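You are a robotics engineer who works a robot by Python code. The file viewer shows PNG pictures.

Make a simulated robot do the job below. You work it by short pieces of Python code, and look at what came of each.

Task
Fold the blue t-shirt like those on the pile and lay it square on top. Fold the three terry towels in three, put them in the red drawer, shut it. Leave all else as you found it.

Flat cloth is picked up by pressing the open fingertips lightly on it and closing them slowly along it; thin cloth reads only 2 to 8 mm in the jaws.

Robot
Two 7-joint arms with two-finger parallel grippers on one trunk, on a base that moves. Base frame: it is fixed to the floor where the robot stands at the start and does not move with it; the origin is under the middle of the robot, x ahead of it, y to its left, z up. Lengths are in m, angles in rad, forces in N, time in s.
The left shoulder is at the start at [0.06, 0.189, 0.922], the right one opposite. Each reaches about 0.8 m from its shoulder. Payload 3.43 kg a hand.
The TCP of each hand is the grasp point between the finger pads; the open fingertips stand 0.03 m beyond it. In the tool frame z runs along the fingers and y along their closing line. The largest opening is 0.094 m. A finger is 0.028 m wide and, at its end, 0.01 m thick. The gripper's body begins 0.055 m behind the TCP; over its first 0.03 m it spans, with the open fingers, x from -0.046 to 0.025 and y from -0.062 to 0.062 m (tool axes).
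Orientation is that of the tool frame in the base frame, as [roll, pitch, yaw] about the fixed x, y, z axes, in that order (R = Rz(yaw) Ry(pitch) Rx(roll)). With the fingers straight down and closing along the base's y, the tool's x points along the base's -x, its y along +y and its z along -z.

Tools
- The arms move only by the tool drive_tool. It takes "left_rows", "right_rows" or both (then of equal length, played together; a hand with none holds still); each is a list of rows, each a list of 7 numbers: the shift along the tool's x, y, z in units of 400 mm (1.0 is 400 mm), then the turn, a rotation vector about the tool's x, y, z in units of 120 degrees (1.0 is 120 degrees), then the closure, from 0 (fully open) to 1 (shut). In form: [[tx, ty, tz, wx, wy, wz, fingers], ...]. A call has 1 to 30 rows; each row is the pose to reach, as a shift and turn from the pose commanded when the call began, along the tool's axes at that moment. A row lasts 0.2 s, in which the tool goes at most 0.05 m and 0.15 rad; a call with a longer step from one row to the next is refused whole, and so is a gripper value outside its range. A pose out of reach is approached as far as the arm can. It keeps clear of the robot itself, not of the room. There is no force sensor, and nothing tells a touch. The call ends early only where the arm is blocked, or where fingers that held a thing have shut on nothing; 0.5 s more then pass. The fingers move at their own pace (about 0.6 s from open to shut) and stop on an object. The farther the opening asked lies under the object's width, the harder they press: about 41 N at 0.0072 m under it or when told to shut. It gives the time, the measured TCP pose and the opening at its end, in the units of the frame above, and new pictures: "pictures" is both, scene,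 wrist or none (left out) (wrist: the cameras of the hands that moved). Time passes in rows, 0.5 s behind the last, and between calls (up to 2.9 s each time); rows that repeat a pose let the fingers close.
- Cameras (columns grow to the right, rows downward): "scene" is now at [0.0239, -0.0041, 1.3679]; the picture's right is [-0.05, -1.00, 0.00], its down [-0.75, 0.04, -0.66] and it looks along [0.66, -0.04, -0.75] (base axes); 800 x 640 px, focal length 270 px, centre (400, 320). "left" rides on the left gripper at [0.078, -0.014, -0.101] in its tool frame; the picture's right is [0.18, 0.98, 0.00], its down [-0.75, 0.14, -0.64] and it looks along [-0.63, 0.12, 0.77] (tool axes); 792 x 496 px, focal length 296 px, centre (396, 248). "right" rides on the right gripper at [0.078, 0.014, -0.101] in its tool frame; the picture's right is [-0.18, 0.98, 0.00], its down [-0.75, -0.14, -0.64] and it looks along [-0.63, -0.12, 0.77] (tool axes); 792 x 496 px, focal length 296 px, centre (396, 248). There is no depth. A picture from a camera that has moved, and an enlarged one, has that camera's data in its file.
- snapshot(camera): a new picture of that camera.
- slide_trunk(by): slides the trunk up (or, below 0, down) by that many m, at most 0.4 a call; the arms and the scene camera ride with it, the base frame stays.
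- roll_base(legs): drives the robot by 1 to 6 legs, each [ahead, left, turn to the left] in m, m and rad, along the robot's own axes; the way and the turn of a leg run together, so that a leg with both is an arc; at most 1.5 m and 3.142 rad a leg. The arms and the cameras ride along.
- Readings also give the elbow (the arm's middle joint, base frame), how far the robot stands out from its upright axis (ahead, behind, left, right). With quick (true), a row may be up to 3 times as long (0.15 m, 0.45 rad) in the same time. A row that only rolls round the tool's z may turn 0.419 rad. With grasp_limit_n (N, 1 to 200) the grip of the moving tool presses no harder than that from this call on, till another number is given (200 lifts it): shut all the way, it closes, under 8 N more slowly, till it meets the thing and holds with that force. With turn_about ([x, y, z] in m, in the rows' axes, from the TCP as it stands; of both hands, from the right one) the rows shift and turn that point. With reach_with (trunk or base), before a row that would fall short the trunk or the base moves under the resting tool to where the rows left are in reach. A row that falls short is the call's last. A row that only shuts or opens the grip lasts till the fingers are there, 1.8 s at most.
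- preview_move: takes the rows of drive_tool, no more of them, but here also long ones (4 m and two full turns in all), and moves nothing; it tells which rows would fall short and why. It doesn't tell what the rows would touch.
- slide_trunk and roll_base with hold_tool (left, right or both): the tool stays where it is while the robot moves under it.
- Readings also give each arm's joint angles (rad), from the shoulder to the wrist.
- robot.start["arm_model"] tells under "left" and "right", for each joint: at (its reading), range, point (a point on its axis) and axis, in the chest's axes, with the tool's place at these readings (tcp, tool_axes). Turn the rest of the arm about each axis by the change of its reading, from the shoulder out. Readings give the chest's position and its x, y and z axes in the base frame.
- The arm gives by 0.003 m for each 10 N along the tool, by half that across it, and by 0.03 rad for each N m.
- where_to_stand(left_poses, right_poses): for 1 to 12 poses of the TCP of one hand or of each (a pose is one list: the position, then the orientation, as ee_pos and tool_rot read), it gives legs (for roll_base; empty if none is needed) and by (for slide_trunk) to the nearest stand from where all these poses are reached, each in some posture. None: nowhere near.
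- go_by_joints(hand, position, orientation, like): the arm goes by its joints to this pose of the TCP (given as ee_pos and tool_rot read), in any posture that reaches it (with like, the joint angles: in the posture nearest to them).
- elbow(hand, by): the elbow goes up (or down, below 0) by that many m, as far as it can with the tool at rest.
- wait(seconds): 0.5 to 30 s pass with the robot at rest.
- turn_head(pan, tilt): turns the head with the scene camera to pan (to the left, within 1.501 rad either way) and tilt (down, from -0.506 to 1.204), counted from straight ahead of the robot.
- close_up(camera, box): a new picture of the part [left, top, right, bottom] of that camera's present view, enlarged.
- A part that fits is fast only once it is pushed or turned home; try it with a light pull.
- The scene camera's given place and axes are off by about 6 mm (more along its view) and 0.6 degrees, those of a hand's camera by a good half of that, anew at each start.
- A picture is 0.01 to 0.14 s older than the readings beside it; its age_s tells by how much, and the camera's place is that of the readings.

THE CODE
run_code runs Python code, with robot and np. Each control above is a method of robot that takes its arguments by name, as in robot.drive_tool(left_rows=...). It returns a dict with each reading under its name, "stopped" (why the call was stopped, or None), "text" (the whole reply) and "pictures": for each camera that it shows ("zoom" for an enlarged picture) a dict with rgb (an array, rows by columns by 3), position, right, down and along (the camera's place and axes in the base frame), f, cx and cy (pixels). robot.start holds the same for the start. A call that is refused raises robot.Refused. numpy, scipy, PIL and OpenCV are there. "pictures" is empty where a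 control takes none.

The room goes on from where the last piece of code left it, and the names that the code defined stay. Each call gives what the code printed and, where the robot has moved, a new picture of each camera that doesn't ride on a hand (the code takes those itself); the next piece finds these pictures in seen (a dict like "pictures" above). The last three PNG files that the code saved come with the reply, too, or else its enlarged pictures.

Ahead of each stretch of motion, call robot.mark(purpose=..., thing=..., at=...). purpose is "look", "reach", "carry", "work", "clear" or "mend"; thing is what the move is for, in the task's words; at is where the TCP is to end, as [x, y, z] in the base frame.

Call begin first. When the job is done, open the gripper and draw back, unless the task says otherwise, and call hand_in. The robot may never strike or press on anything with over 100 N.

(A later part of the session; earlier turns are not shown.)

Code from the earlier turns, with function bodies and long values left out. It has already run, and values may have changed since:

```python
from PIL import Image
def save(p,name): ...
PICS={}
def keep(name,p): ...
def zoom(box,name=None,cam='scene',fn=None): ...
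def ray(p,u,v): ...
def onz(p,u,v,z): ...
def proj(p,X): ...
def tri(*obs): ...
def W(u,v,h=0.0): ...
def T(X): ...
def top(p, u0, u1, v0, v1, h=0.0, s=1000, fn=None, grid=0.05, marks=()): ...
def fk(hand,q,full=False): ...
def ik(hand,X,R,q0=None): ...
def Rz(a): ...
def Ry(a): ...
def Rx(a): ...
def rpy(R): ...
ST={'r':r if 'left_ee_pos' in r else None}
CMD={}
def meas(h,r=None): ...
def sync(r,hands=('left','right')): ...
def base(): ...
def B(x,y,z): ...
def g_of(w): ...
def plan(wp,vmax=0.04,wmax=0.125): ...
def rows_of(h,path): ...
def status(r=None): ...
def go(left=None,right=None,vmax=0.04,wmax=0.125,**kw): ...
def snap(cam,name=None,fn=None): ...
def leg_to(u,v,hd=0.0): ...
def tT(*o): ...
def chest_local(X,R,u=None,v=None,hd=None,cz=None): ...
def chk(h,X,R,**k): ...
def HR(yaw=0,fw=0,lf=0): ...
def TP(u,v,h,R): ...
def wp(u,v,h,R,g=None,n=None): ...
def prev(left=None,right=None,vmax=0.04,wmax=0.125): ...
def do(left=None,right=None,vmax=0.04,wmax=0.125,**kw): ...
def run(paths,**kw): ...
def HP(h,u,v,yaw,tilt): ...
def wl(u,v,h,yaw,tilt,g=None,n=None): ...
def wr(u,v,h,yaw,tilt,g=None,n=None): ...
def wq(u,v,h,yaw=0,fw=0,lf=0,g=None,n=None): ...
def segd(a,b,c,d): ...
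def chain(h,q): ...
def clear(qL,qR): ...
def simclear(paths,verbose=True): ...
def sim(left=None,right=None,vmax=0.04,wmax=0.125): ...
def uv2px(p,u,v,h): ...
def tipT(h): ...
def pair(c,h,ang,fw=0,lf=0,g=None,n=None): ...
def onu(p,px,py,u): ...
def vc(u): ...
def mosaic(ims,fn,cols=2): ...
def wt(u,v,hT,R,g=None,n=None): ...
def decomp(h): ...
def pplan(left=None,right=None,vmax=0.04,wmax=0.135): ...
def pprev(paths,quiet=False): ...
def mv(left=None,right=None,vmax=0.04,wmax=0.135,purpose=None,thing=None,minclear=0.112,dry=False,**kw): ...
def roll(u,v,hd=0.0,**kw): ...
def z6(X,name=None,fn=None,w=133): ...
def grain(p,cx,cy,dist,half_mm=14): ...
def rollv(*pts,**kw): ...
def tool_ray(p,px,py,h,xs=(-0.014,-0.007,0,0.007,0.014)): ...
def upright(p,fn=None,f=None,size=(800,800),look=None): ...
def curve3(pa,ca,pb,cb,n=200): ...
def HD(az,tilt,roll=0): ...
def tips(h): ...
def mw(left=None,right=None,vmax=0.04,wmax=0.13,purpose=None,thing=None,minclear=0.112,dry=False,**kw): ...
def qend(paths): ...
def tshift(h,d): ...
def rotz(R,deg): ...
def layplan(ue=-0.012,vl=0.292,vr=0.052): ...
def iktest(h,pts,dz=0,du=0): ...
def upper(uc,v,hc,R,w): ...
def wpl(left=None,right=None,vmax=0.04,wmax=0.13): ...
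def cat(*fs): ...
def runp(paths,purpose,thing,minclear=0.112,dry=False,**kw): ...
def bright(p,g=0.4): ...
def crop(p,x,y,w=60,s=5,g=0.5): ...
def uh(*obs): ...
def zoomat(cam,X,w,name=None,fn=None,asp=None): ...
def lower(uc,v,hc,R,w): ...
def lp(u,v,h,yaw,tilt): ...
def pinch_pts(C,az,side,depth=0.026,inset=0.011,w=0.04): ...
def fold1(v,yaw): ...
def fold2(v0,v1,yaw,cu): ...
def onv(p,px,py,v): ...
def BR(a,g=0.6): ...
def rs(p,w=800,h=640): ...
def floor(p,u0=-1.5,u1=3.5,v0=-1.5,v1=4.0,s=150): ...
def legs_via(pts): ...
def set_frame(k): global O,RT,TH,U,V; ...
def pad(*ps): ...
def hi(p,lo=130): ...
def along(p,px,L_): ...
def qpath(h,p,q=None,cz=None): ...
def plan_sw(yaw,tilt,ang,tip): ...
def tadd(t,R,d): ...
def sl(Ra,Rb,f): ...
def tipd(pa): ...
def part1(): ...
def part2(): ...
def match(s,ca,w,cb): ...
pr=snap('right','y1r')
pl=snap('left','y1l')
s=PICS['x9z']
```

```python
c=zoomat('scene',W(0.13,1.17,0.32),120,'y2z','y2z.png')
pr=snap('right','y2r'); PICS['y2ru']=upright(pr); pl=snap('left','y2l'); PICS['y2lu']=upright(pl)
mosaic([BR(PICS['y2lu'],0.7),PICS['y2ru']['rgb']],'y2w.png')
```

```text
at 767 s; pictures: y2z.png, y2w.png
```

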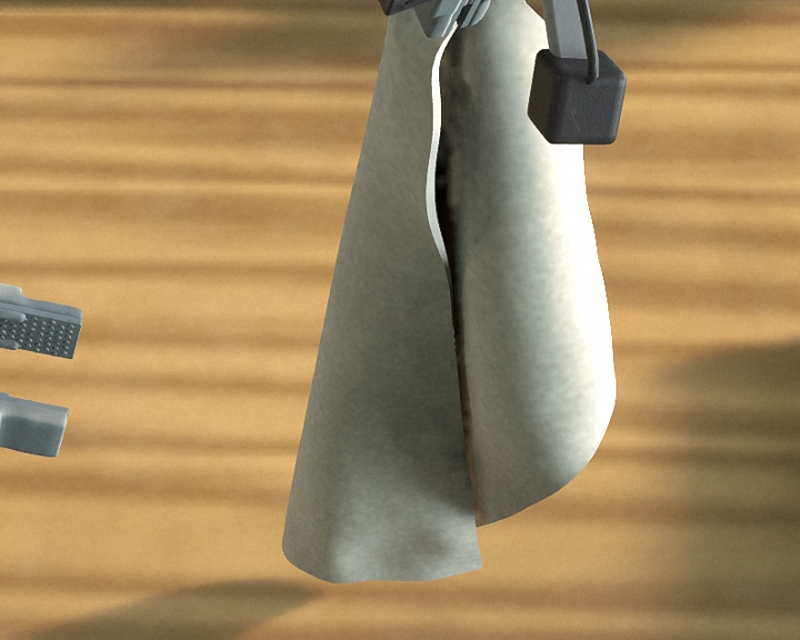

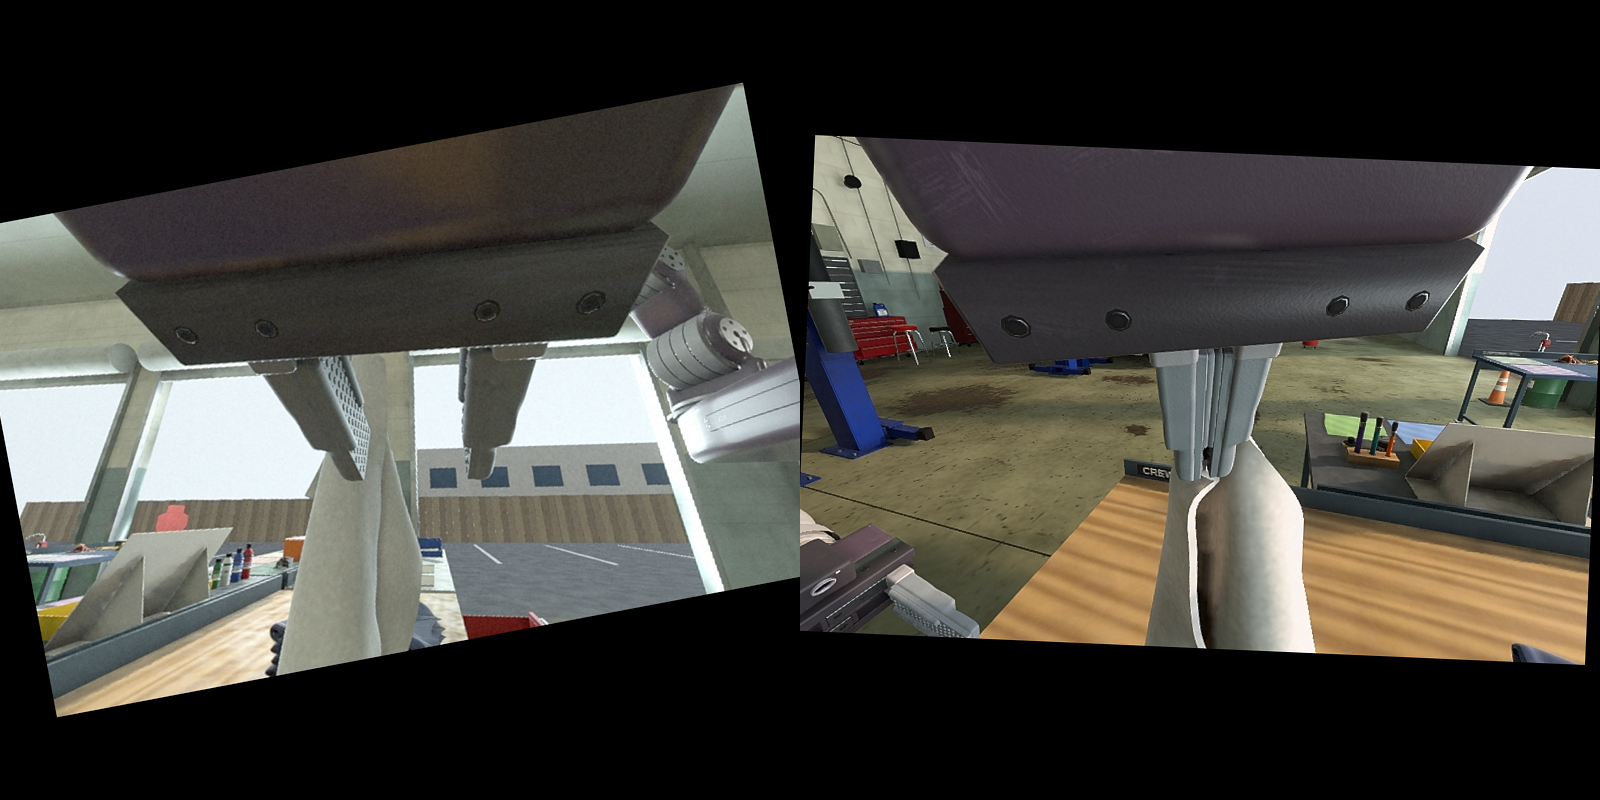

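```python
w=PICS['y2lu']; tp=tips('right')
o,d=ray(w,305,497); d=d/np.linalg.norm(d)
for t in np.arange(0.2,0.42,0.03):
    x=T(o+d*t); print(np.round(x,3),round(np.linalg.norm(x-tp),3))
q=proj(PICS['y2l'],o+d*0.3); print(q)
e=zoom([q[0]-90,q[1]-60,q[0]+70,q[1]+40],'y2l2','left'); im=np.asarray(e['rgb']).astype(float)[::-1,::-1]; im=np.clip((im-30)*1.4,0,255).astype(np.uint8); Image.fromarray(im).save('m1.png')
```

```text
[0.151 1.277 0.313] 0.234
[0.162 1.249 0.315] 0.22
[0.174 1.221 0.316] 0.209
[0.185 1.193 0.318] 0.202
[0.196 1.166 0.319] 0.199
[0.208 1.138 0.321] 0.201
[0.219 1.11  0.322] 0.207
[0.23  1.083 0.324] 0.217
[507.3869 170.3454]
at 770 s; pictures: m1.png
```

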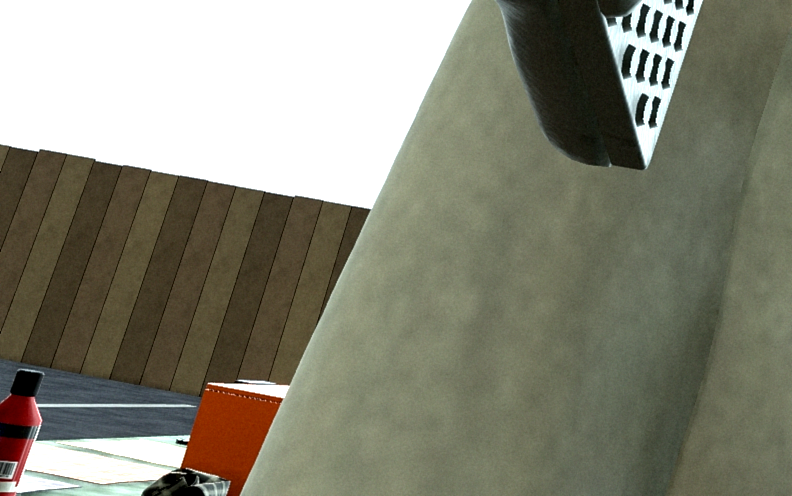

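```python
mv(right=[(0.11,1.13,0.52,88,27,0,13)],purpose='work',thing='white terry towel')
```

```text
rows 13 clearance 0.275
left T [0.0862 1.341  0.3448] err [0.7 2.3 0.5] rot err 0.004 w 0.046 q [0.391, 1.234, 0.23, 1.007, -2.087, -1.564, 0.602]
right T [0.096  1.1261 0.5518] err [-1.   0.6  0.6] rot err 0.002 w 0.0027 q [-0.326, 0.264, 0.29, 1.525, -0.002, 0.588, -1.216]
t 773.1 base T [-0.4405  1.1591] hd -0.013 chest z 1.3627 stop None
at 773 s; pictures: scene
```

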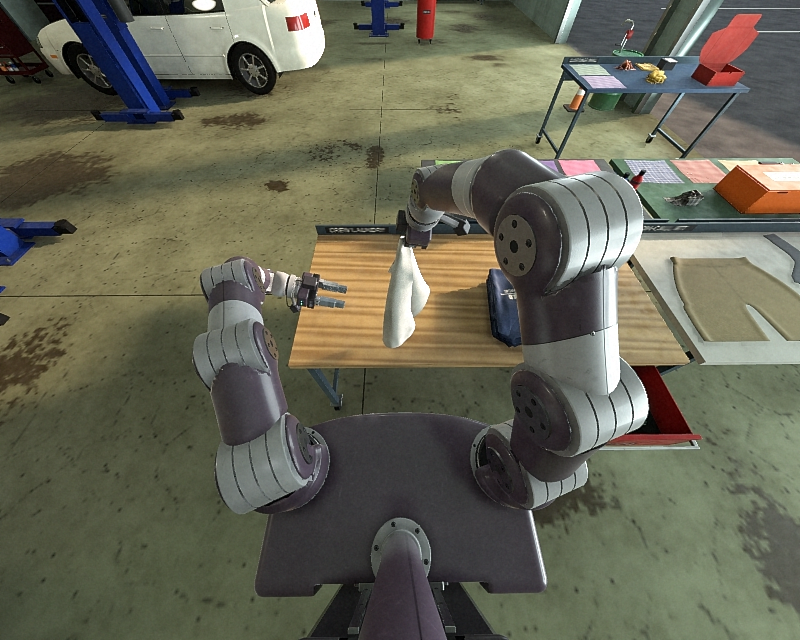

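```python
def views(n,X,w=130):
    c=zoomat('scene',W(*X),w,n+'z',n+'z.png')
    pl=snap('left',n+'l'); PICS[n+'lu']=upright(pl); pr=snap('right',n+'r'); PICS[n+'ru']=upright(pr)
    mosaic([BR(PICS[n+'lu'],0.7),PICS[n+'ru']['rgb']],n+'w.png')
views('y3',(0.11,1.17,0.33))
```

```text
at 776 s; pictures: y3z.png, y3w.png
```

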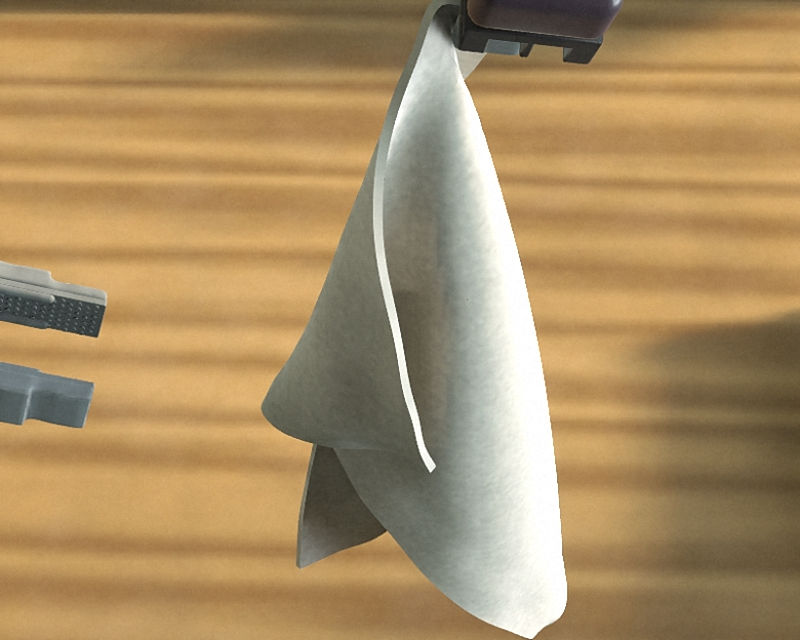

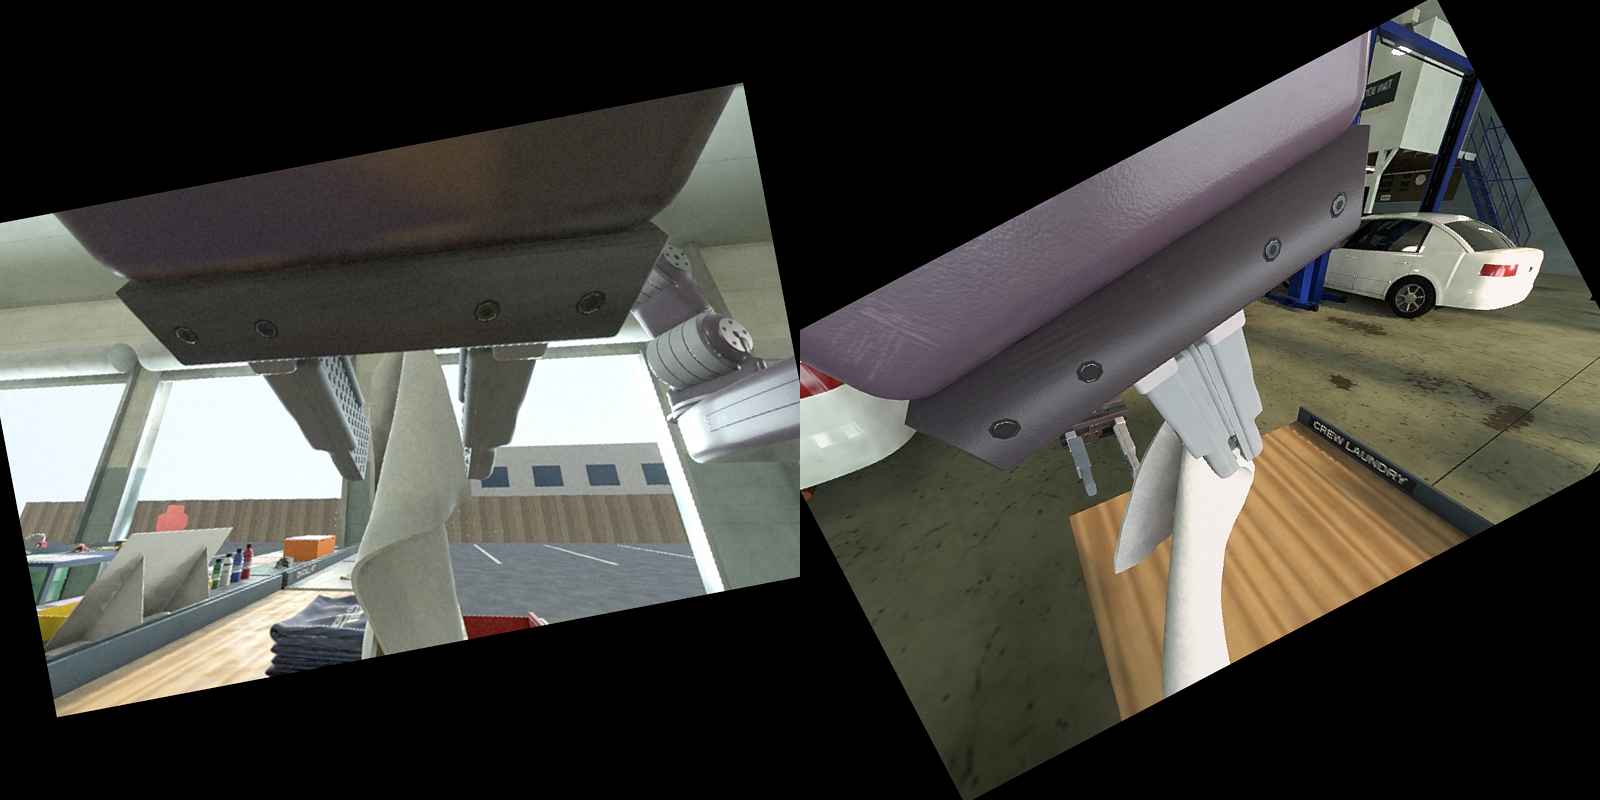

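```python
views('y4',(0.11,1.17,0.33))
```

```text
at 780 s; pictures: y4z.png, y4w.png
```

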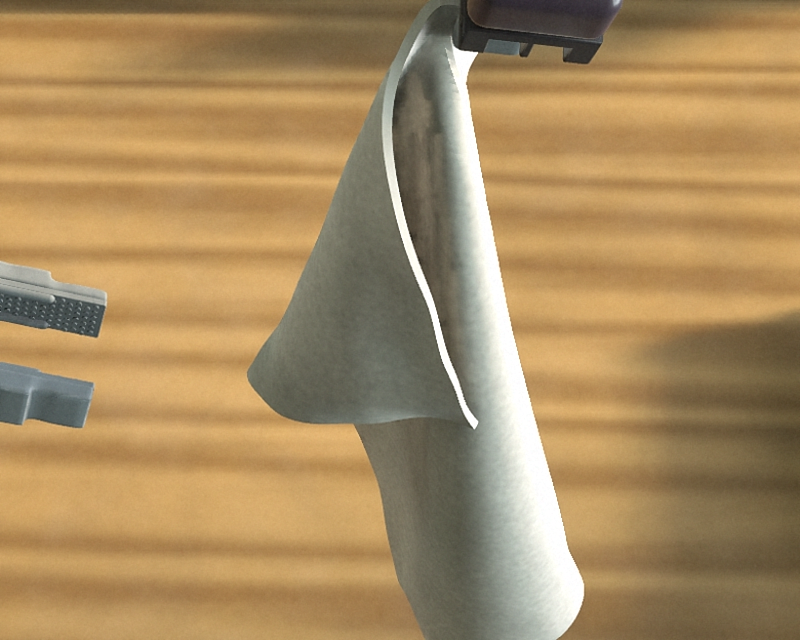

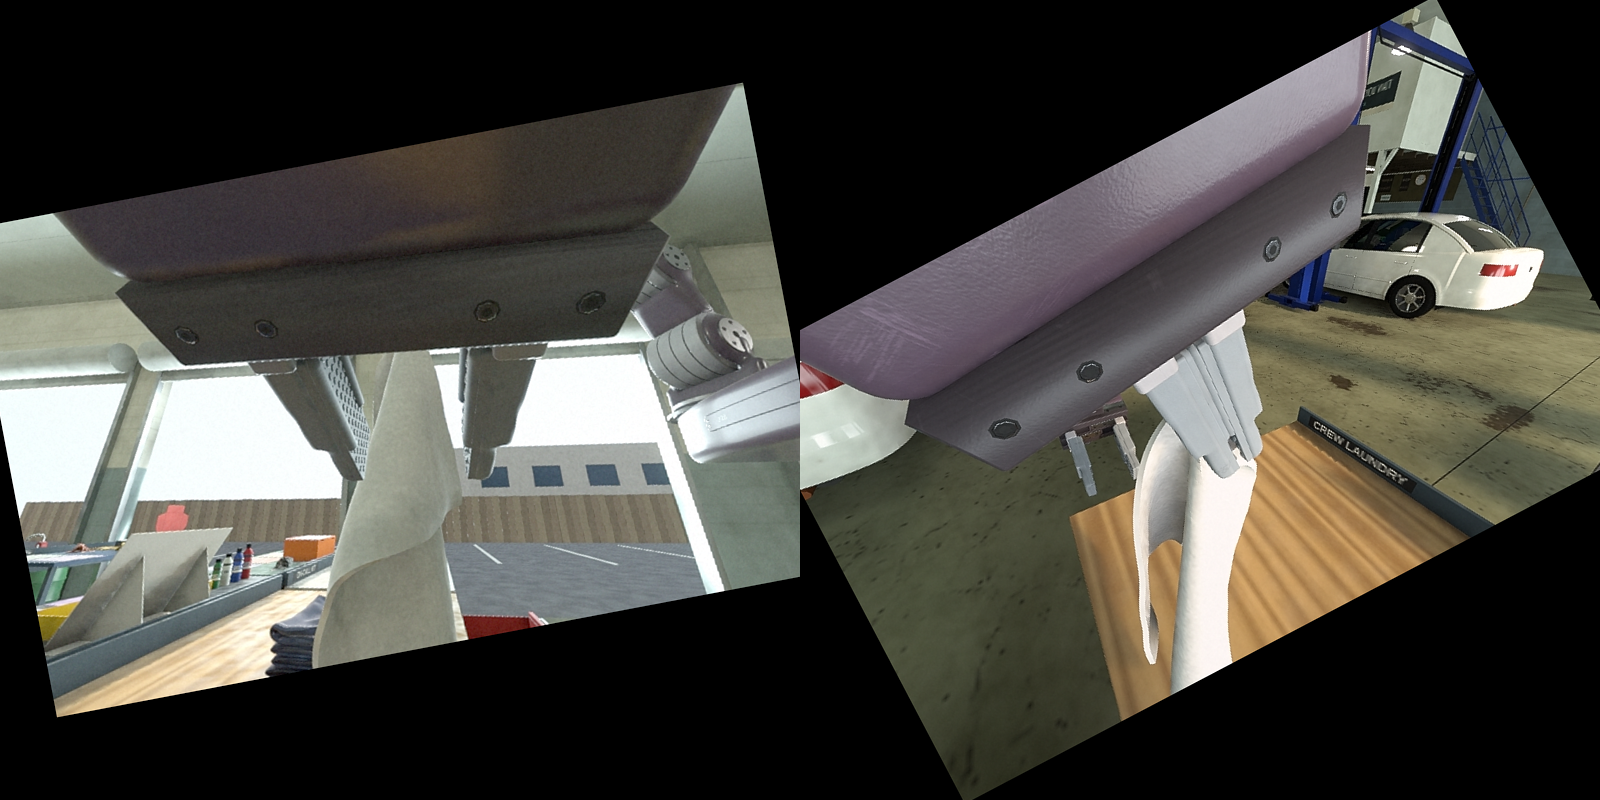

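```python
mv(right=[(0.15,1.16,0.515,42,30,0,12),(0.15,1.16,0.42,42,30,0,6)],purpose='work',thing='white terry towel')
```

```text
rows 18 clearance 0.218
left T [0.0865 1.341  0.3447] err [1.  2.3 0.4] rot err 0.004 w 0.046 q [0.391, 1.232, 0.232, 1.011, -2.087, -1.562, 0.6]
right T [0.1347 1.1554 0.4514] err [-1.   0.7  0.9] rot err 0.002 w 0.0027 q [-0.356, 0.485, 0.382, 1.424, -0.009, 0.323, -0.377]
t 787.9 base T [-0.4405  1.1591] hd -0.013 chest z 1.3627 stop None
at 788 s; pictures: scene
```

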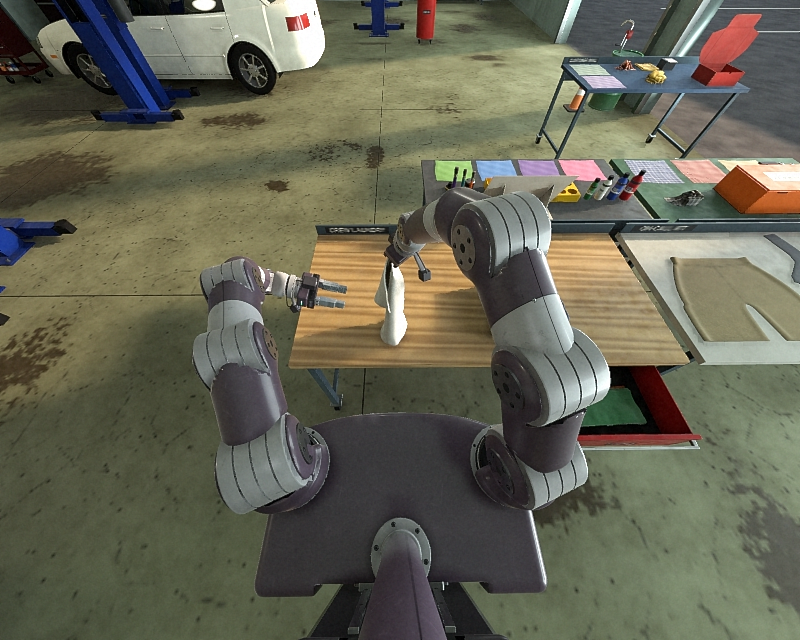

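```python
views('y5',(0.14,1.18,0.24))
```

```text
at 790 s; pictures: y5z.png, y5w.png
```

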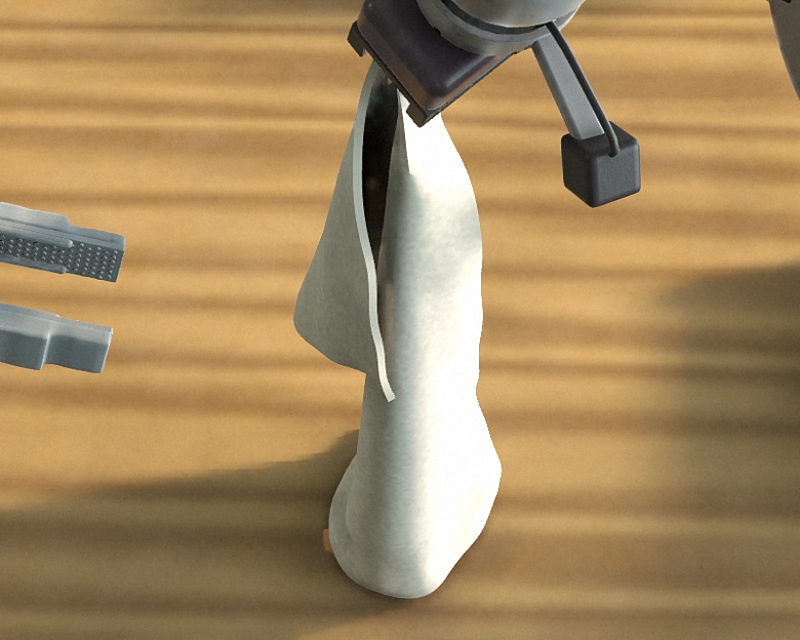

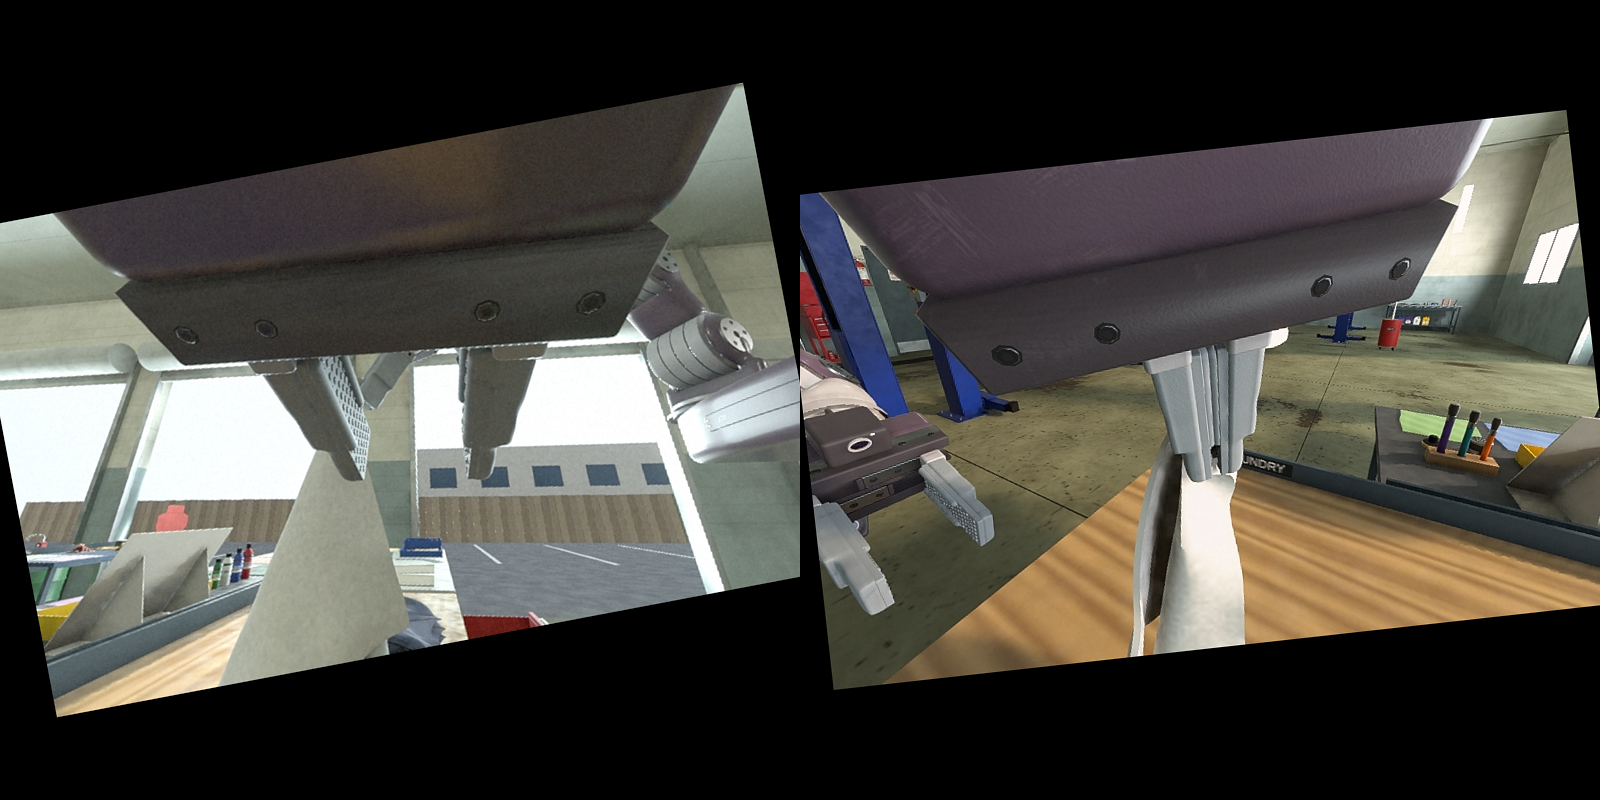

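```python
s=zoomat('scene',W(0.12,1.19,0.22),60,'y6z'); pl=snap('left','y6l'); w=PICS['y6lu']=upright(pl)
e=zoom([300,0,500,125],'y6l2','left'); im=np.asarray(e['rgb']).astype(float); im=np.clip((im-30)*1.4,0,255).astype(np.uint8)
mosaic([np.asarray(s['rgb']).astype(np.uint8),np.vstack([np.hstack([im,np.zeros((496,8,3),np.uint8)]),np.zeros((144,800,3),np.uint8)])],'m1.png')
print('A',tT((PICS['y5lu'],411,627),(PICS['y5z'],392,400)))
match(PICS['y5z'],[(382,365),(374,310),(368,260),(357,190)],PICS['y5lu'],[(411,627),(400,585),(386,535),(372,490),(362,450)])
```

```text
A (array([0.0948, 1.187 , 0.2243]), [0.003, 0.003])
(382, 365) [0.101 1.191 0.254] 0.0001
(374, 310) [0.113 1.195 0.29 ] 0.0005
(368, 260) [0.123 1.197 0.319] 0.0
(357, 190) [0.135 1.201 0.358] 0.0014
at 790 s; pictures: m1.png
```

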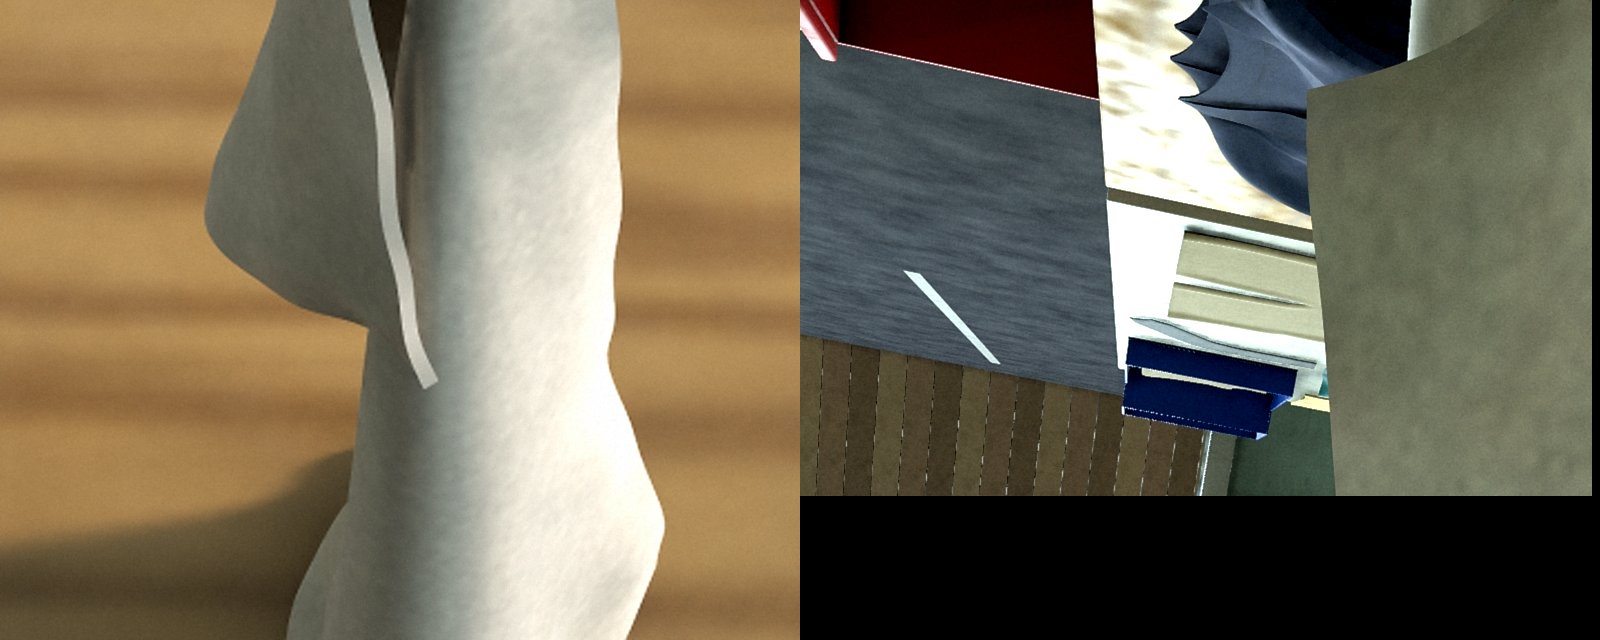

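```python
print(tT((PICS['y6l2'],508,88),(PICS['y6z'],430,386)))
RA=HD(12,75,0)
pa=wpl(left=[((0.03,1.27,0.285),HD(-45,74,0),0.042),((0.035,1.195,0.256),HD(0,75,0),0.04),((0.062,1.182,0.245),RA,0.04)])
print(qpath('left',pa['left']))
if runp(pa,'reach','white terry towel',dry=True) and simclear(pa,False)>0.115:
    runp(pa,'reach','white terry towel')
    s=zoomat('scene',W(0.09,1.19,0.23),70,'y7z'); d=zoom([296,70,496,195],'y7l','left')
    mosaic([np.asarray(s['rgb']).astype(np.uint8),np.vstack([np.hstack([np.asarray(d['rgb']).astype(np.uint8),np.zeros((496,8,3),np.uint8)]),np.zeros((144,800,3),np.uint8)])],'m1.png')
```

```text
(array([0.0955, 1.1852, 0.2233]), [0.0031, 0.0031])
(np.float64(0.0), array([-0.76,  1.06,  0.71,  1.43,  0.97, -1.34,  0.05]), 0.29)
rows 16 clearance 0.186
left [-0.76  1.06  0.71  1.43  0.97 -1.34  0.05]
rows 16 clearance 0.186
left T [0.0347 1.1776 0.2536] err [1.4 1.4 0.8] rot err 0.003 w 0.0399 q [-0.754, 1.045, 0.726, 1.44, 0.955, -1.349, 0.058]
right T [0.1349 1.154  0.4511] err [-1.1 -0.7  0.6] rot err 0.002 w 0.0027 q [-0.356, 0.49, 0.38, 1.417, -0.007, 0.326, -0.379]
t 794.6 base T [-0.4405  1.1591] hd -0.013 chest z 1.3627 stop None
at 795 s; pictures: scene, m1.png
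```

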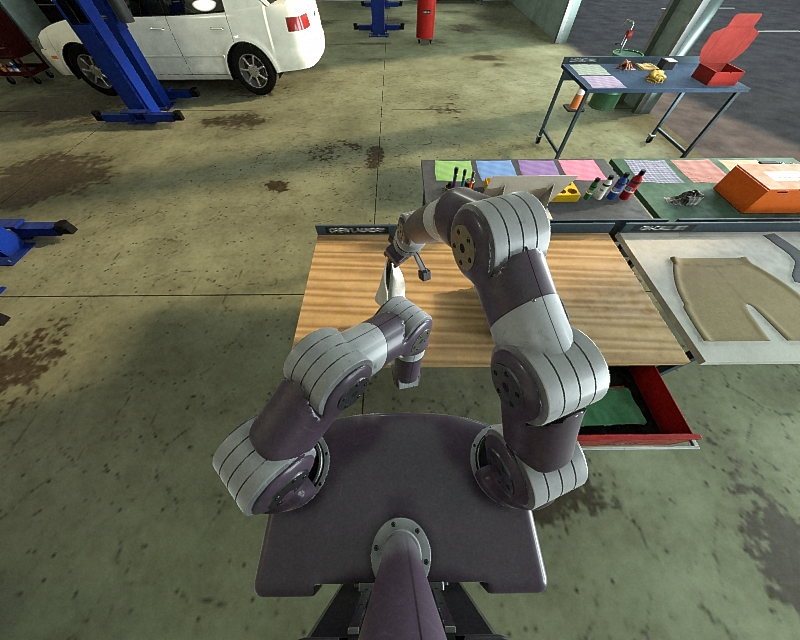

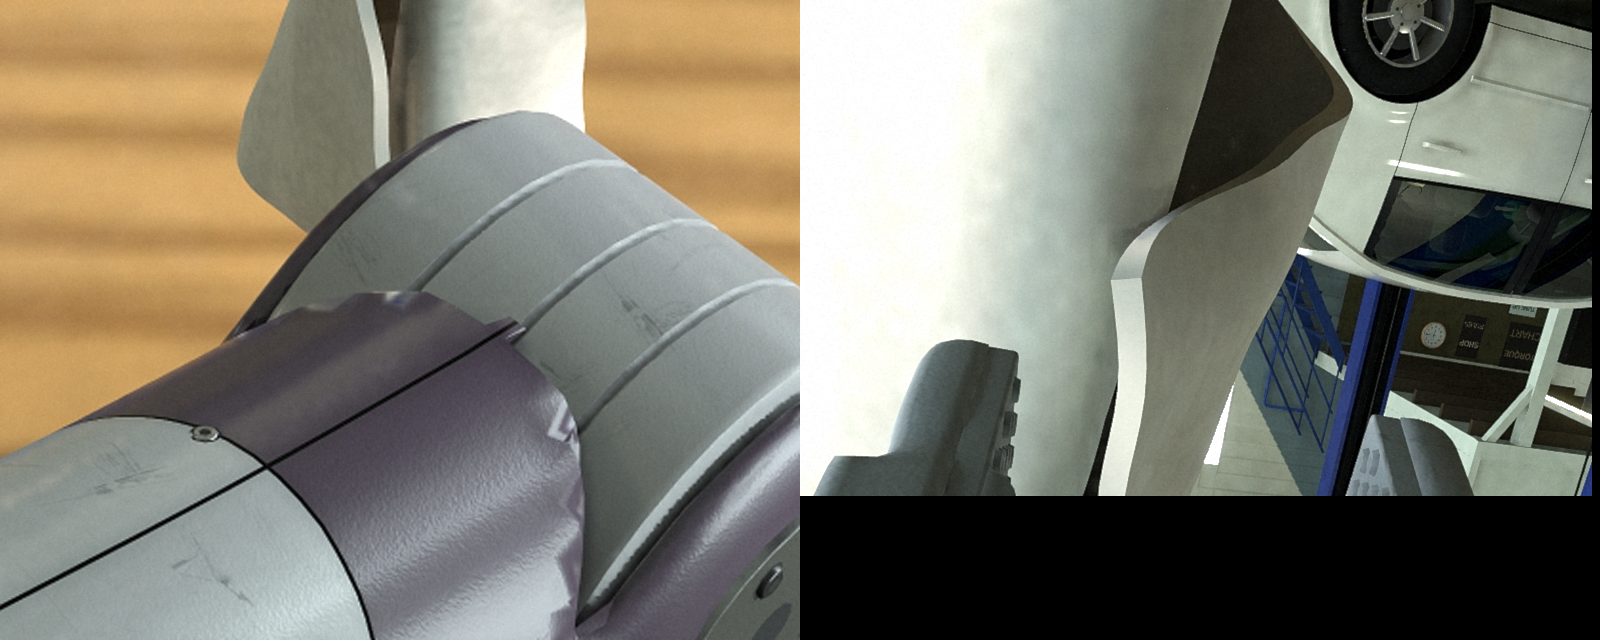

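```python
w=PICS['y7l']; X,R=meas('left',ST['r']); wd=ST['r']['left_width']
def tool(x): return R.T@(W(*x)-X)
for nm,ob in (('side',(PICS['y6l2'],508,88)),('scene',(PICS['y6z'],430,386))):
    x,e=tT((w,327,280),ob); print(nm,x,e,tool(x))
x,e=tT((w,327,280),(PICS['y6l2'],508,88),(PICS['y6z'],430,386)); print(x,e,tool(x))
for px in ((218,350),(573,418)):
    o,d=ray(w,*px); o=R.T@(o-X); d=R.T@d; print('tip on x=.014',o+d*(0.014-o[0])/d[0],'on z=.03',o+d*(0.03-o[2])/d[2])
```

```text
side [0.0934 1.177  0.2202] [0.0011, 0.0011] [ 0.0172 -0.0128  0.0641]
scene [0.1012 1.1817 0.2218] [0.0033, 0.0033] [ 0.0135 -0.0097  0.072 ]
[0.0965 1.1813 0.2219] [0.0039, 0.0037, 0.0047] [ 0.0146 -0.0092  0.0674]
tip on x=.014 [ 0.014  -0.0254  0.0395] on z=.03 [ 0.0183 -0.0246  0.03  ]
tip on x=.014 [0.014  0.0204 0.038 ] on z=.03 [0.0177 0.0184 0.03  ]
at 795 s; pictures: none, as the robot has not moved
```

```python
t=tips('left'); R=CMD['left'][1]
g=tadd(t,R,(0.0,-0.005,0.050)); print(g)
mw(left=[(tadd(t,R,(0,-0.005,0.026)),R,0.034,2),(g,R,0.034,2),(g,R,0.0,4),(None,None,0.0,1)],purpose='reach',thing='white terry towel')
d=zoom([296,70,496,195],'y8l','left'); pr=snap('right','y8r')
mosaic([d['rgb'],pr['rgb']],'m1.png')
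```

```text
[0.1103 1.1872 0.2321]
rows 9 clearance 0.188
left T [0.0831 1.1834 0.2404] err [1.7 1.9 0.6] rot err 0.005 w 0.0027 q [-0.642, 1.14, 0.656, 1.311, 0.864, -1.29, -0.028]
right T [0.1348 1.1541 0.4512] err [-1.2 -0.5  0.7] rot err 0.002 w 0.0027 q [-0.356, 0.49, 0.38, 1.419, -0.007, 0.326, -0.379]
t 797.7 base T [-0.4405  1.1591] hd -0.013 chest z 1.3627 stop None
at 798 s; pictures: scene, m1.png
```

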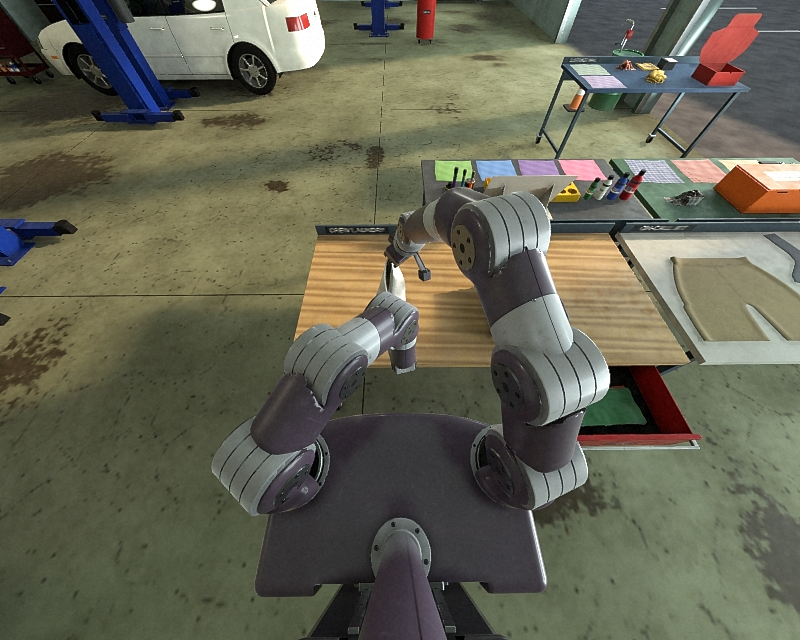

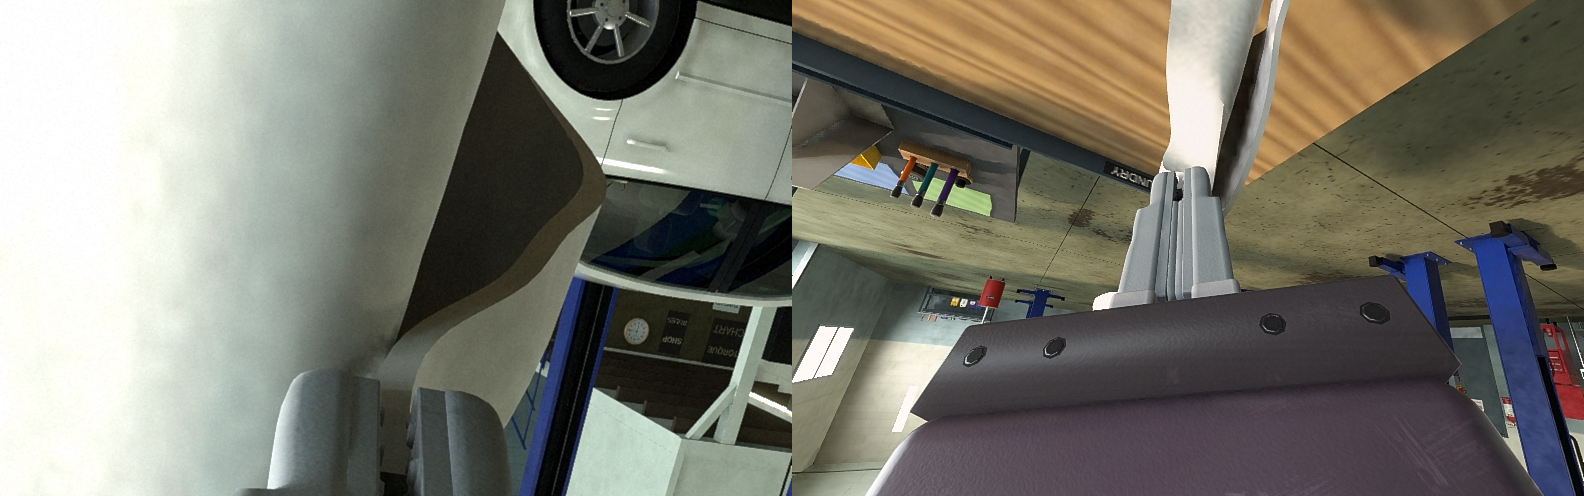

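```python
RL0=CMD['left'][1]; RL1=HP('left',0.06,1.285,-90,54)
Lk=[(0.085,1.235,0.30),(0.068,1.278,0.40),(0.06,1.285,0.505)]
pl_=wpl(left=[(p,sl(RL0,RL1,f),0.0,n) for p,f,n in zip(Lk,(0.35,0.75,1),(6,6,5))])
pr_=pplan(right=[(0.125,1.11,0.461,60,36,0,6),(0.085,1.06,0.49,80,46,0,6),(0.06,1.04,0.5005,90,54,0,5)])
print(len(pl_['left']),len(pr_['right']))
pa=pad(pl_,pr_); print(tipd(pa),qpath('left',pa['left']),qpath('right',pa['right']),pprev(pa),simclear(pa,False))
```

```text
17 17
[0.2   0.202 0.204 0.206 0.209 0.211 0.215 0.22  0.226 0.231 0.236 0.238 0.239 0.24  0.241 0.243 0.245] (np.float64(0.0), array([-0.13,  0.02,  0.33,  2.28, -0.  , -0.43, -1.43]), 0.14) (np.float64(0.0), array([-0.17, -0.11,  0.58,  2.11, -0.  , -0.37, -1.41]), 0.1) True 0.18
at 798 s; pictures: scene
```

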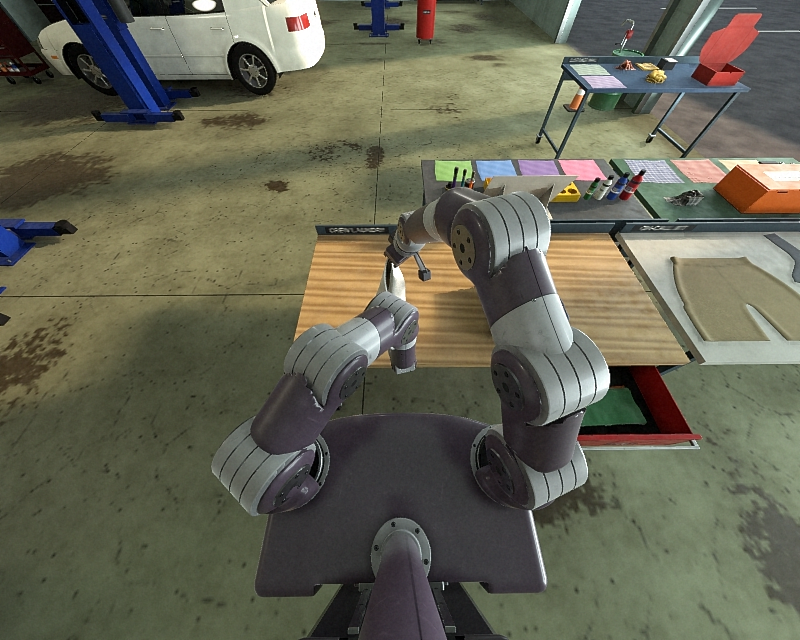

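```python
runp(pa,'work','white terry towel')
```

```text
rows 17 clearance 0.18
left T [0.036  1.2908 0.523 ] err [0.6 2.3 0.4] rot err 0.003 w 0.0027 q [-0.119, 0.007, 0.344, 2.272, -0.028, -0.424, -1.408]
right T [0.035  1.0362 0.5232] err [-1.   0.3  0.6] rot err 0.004 w 0.0027 q [-0.175, -0.204, 0.688, 2.047, 0.031, -0.333, -1.436]
t 801.7 base T [-0.4405  1.1591] hd -0.013 chest z 1.3626 stop None
at 802 s; pictures: scene
```

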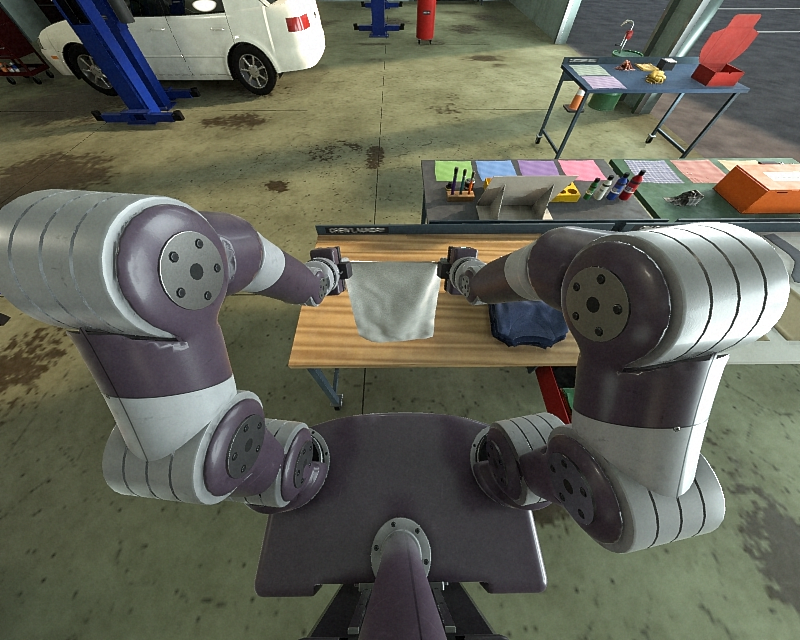

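```python
views('y9',(0.07,1.16,0.3),190)
```

```text
at 805 s; pictures: y9z.png, y9w.png
```

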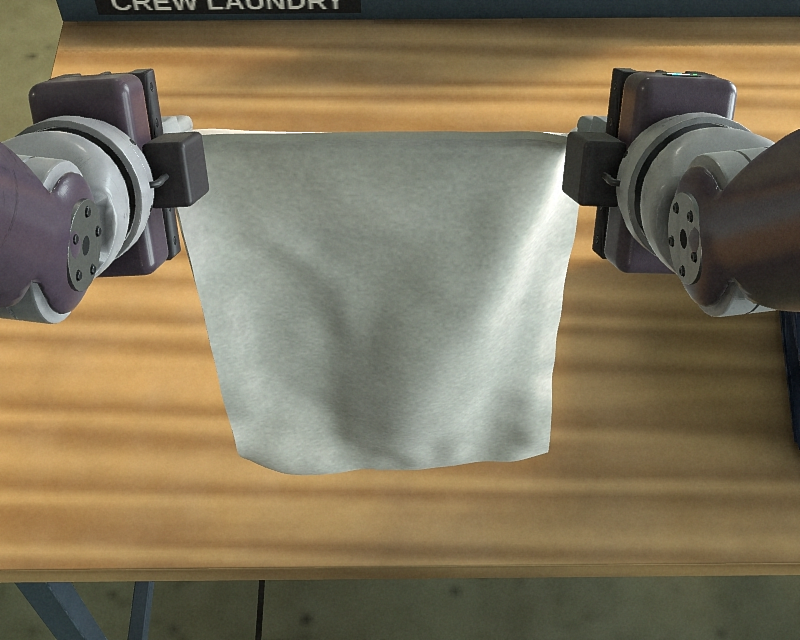

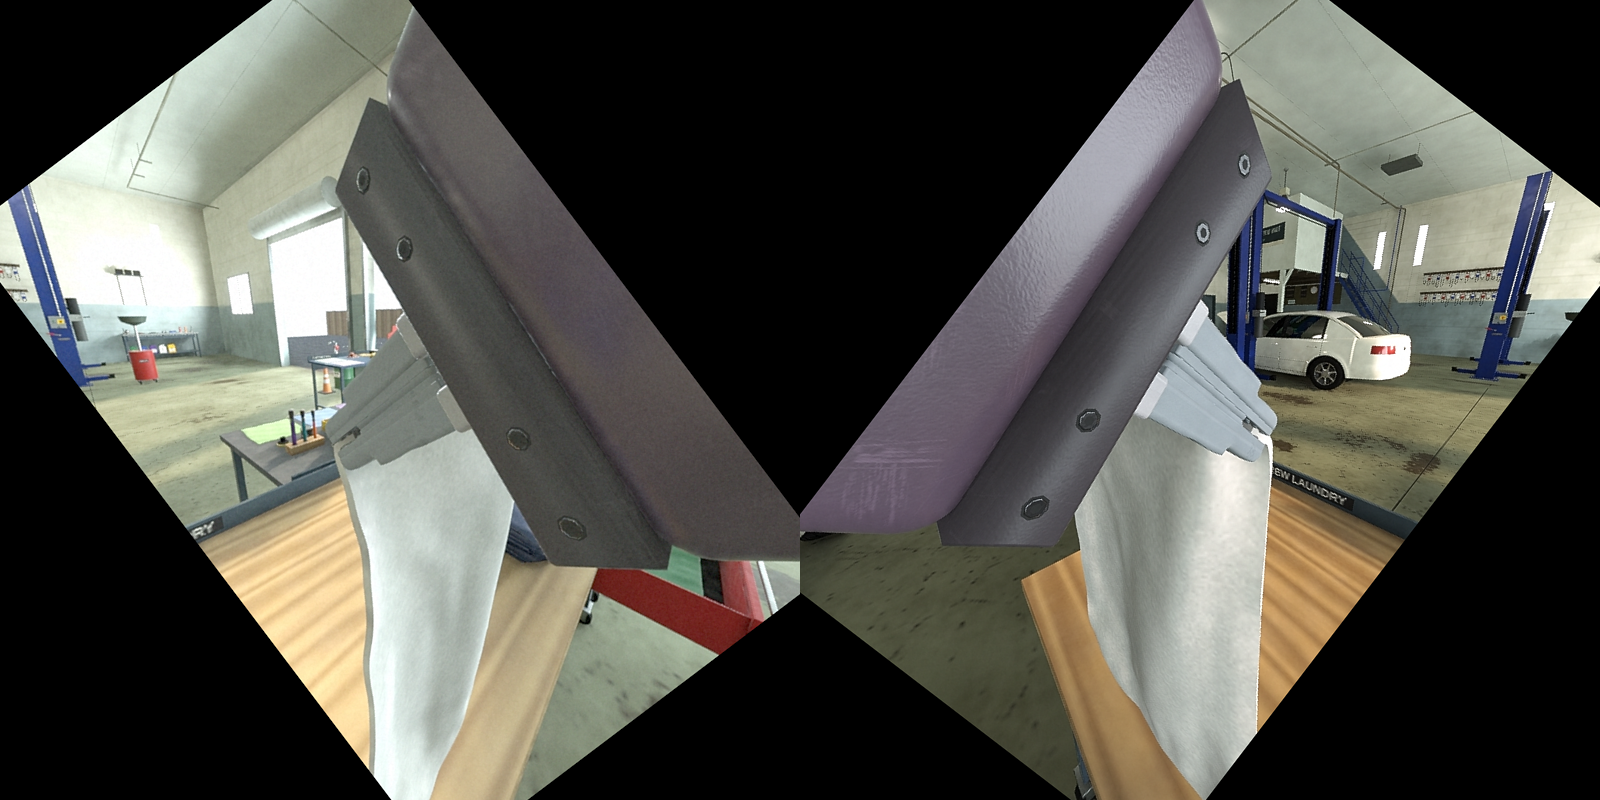

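```python
s=PICS['y9z']
for px in [(240,456),(400,469),(549,452)]: print([np.round(onu(s,*px,u),3) for u in (0.05,0.07,0.09)])
mv(left=[(0.01,1.285,0.495,-90,50,0,4),(-0.035,1.285,0.47,-90,44,0,4),(-0.04,1.285,0.37,-90,38,0,5)],right=[(0.01,1.04,0.495,90,50,0,4),(-0.035,1.04,0.47,90,44,0,4),(-0.04,1.04,0.37,90,38,0,5)],purpose='work',thing='white terry towel')
```

```text
[array([0.05 , 1.301, 0.13 ]), array([0.07 , 1.307, 0.094]), array([0.09 , 1.313, 0.057])]
[array([0.05 , 1.161, 0.104]), array([0.07 , 1.162, 0.066]), array([0.09 , 1.162, 0.029])]
[array([0.05 , 1.032, 0.133]), array([0.07 , 1.026, 0.097]), array([0.09 , 1.021, 0.061])]
rows 13 clearance 0.252
left T [-0.0562  1.2904  0.3982] err [2.4 1.6 0.1] rot err 0.005 w 0.0027 q [-0.154, 0.066, 0.623, 2.353, -0.026, -0.567, -1.381]
right T [-0.0575  1.0369  0.3983] err [0.8 0.5 0.2] rot err 0.004 w 0.0027 q [-0.222, 0.054, 0.641, 2.32, 0.016, -0.534, -1.372]
t 809.2 base T [-0.4405  1.1591] hd -0.013 chest z 1.363 stop None
at 809 s; pictures: scene
```

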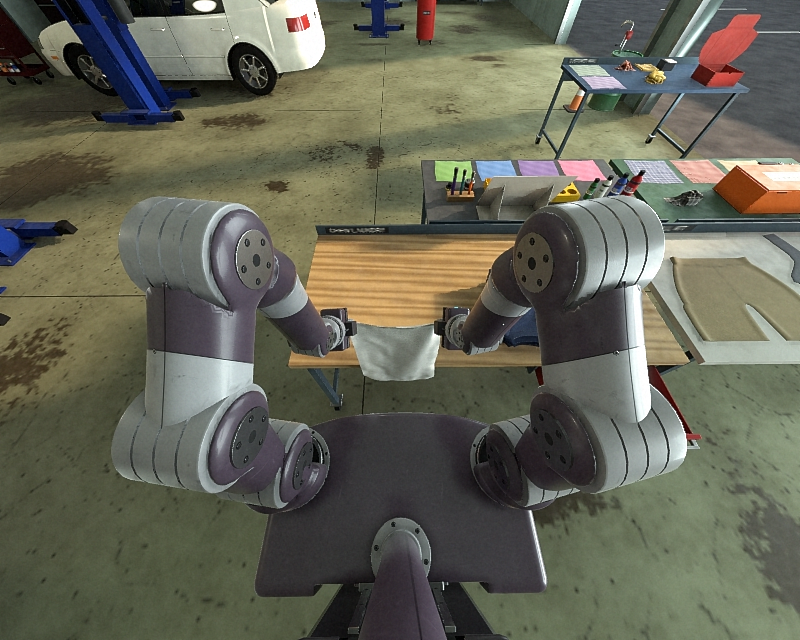

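```python
views('z0',(-0.02,1.16,0.15),190)
```

```text
at 811 s; pictures: z0z.png, z0w.png
```

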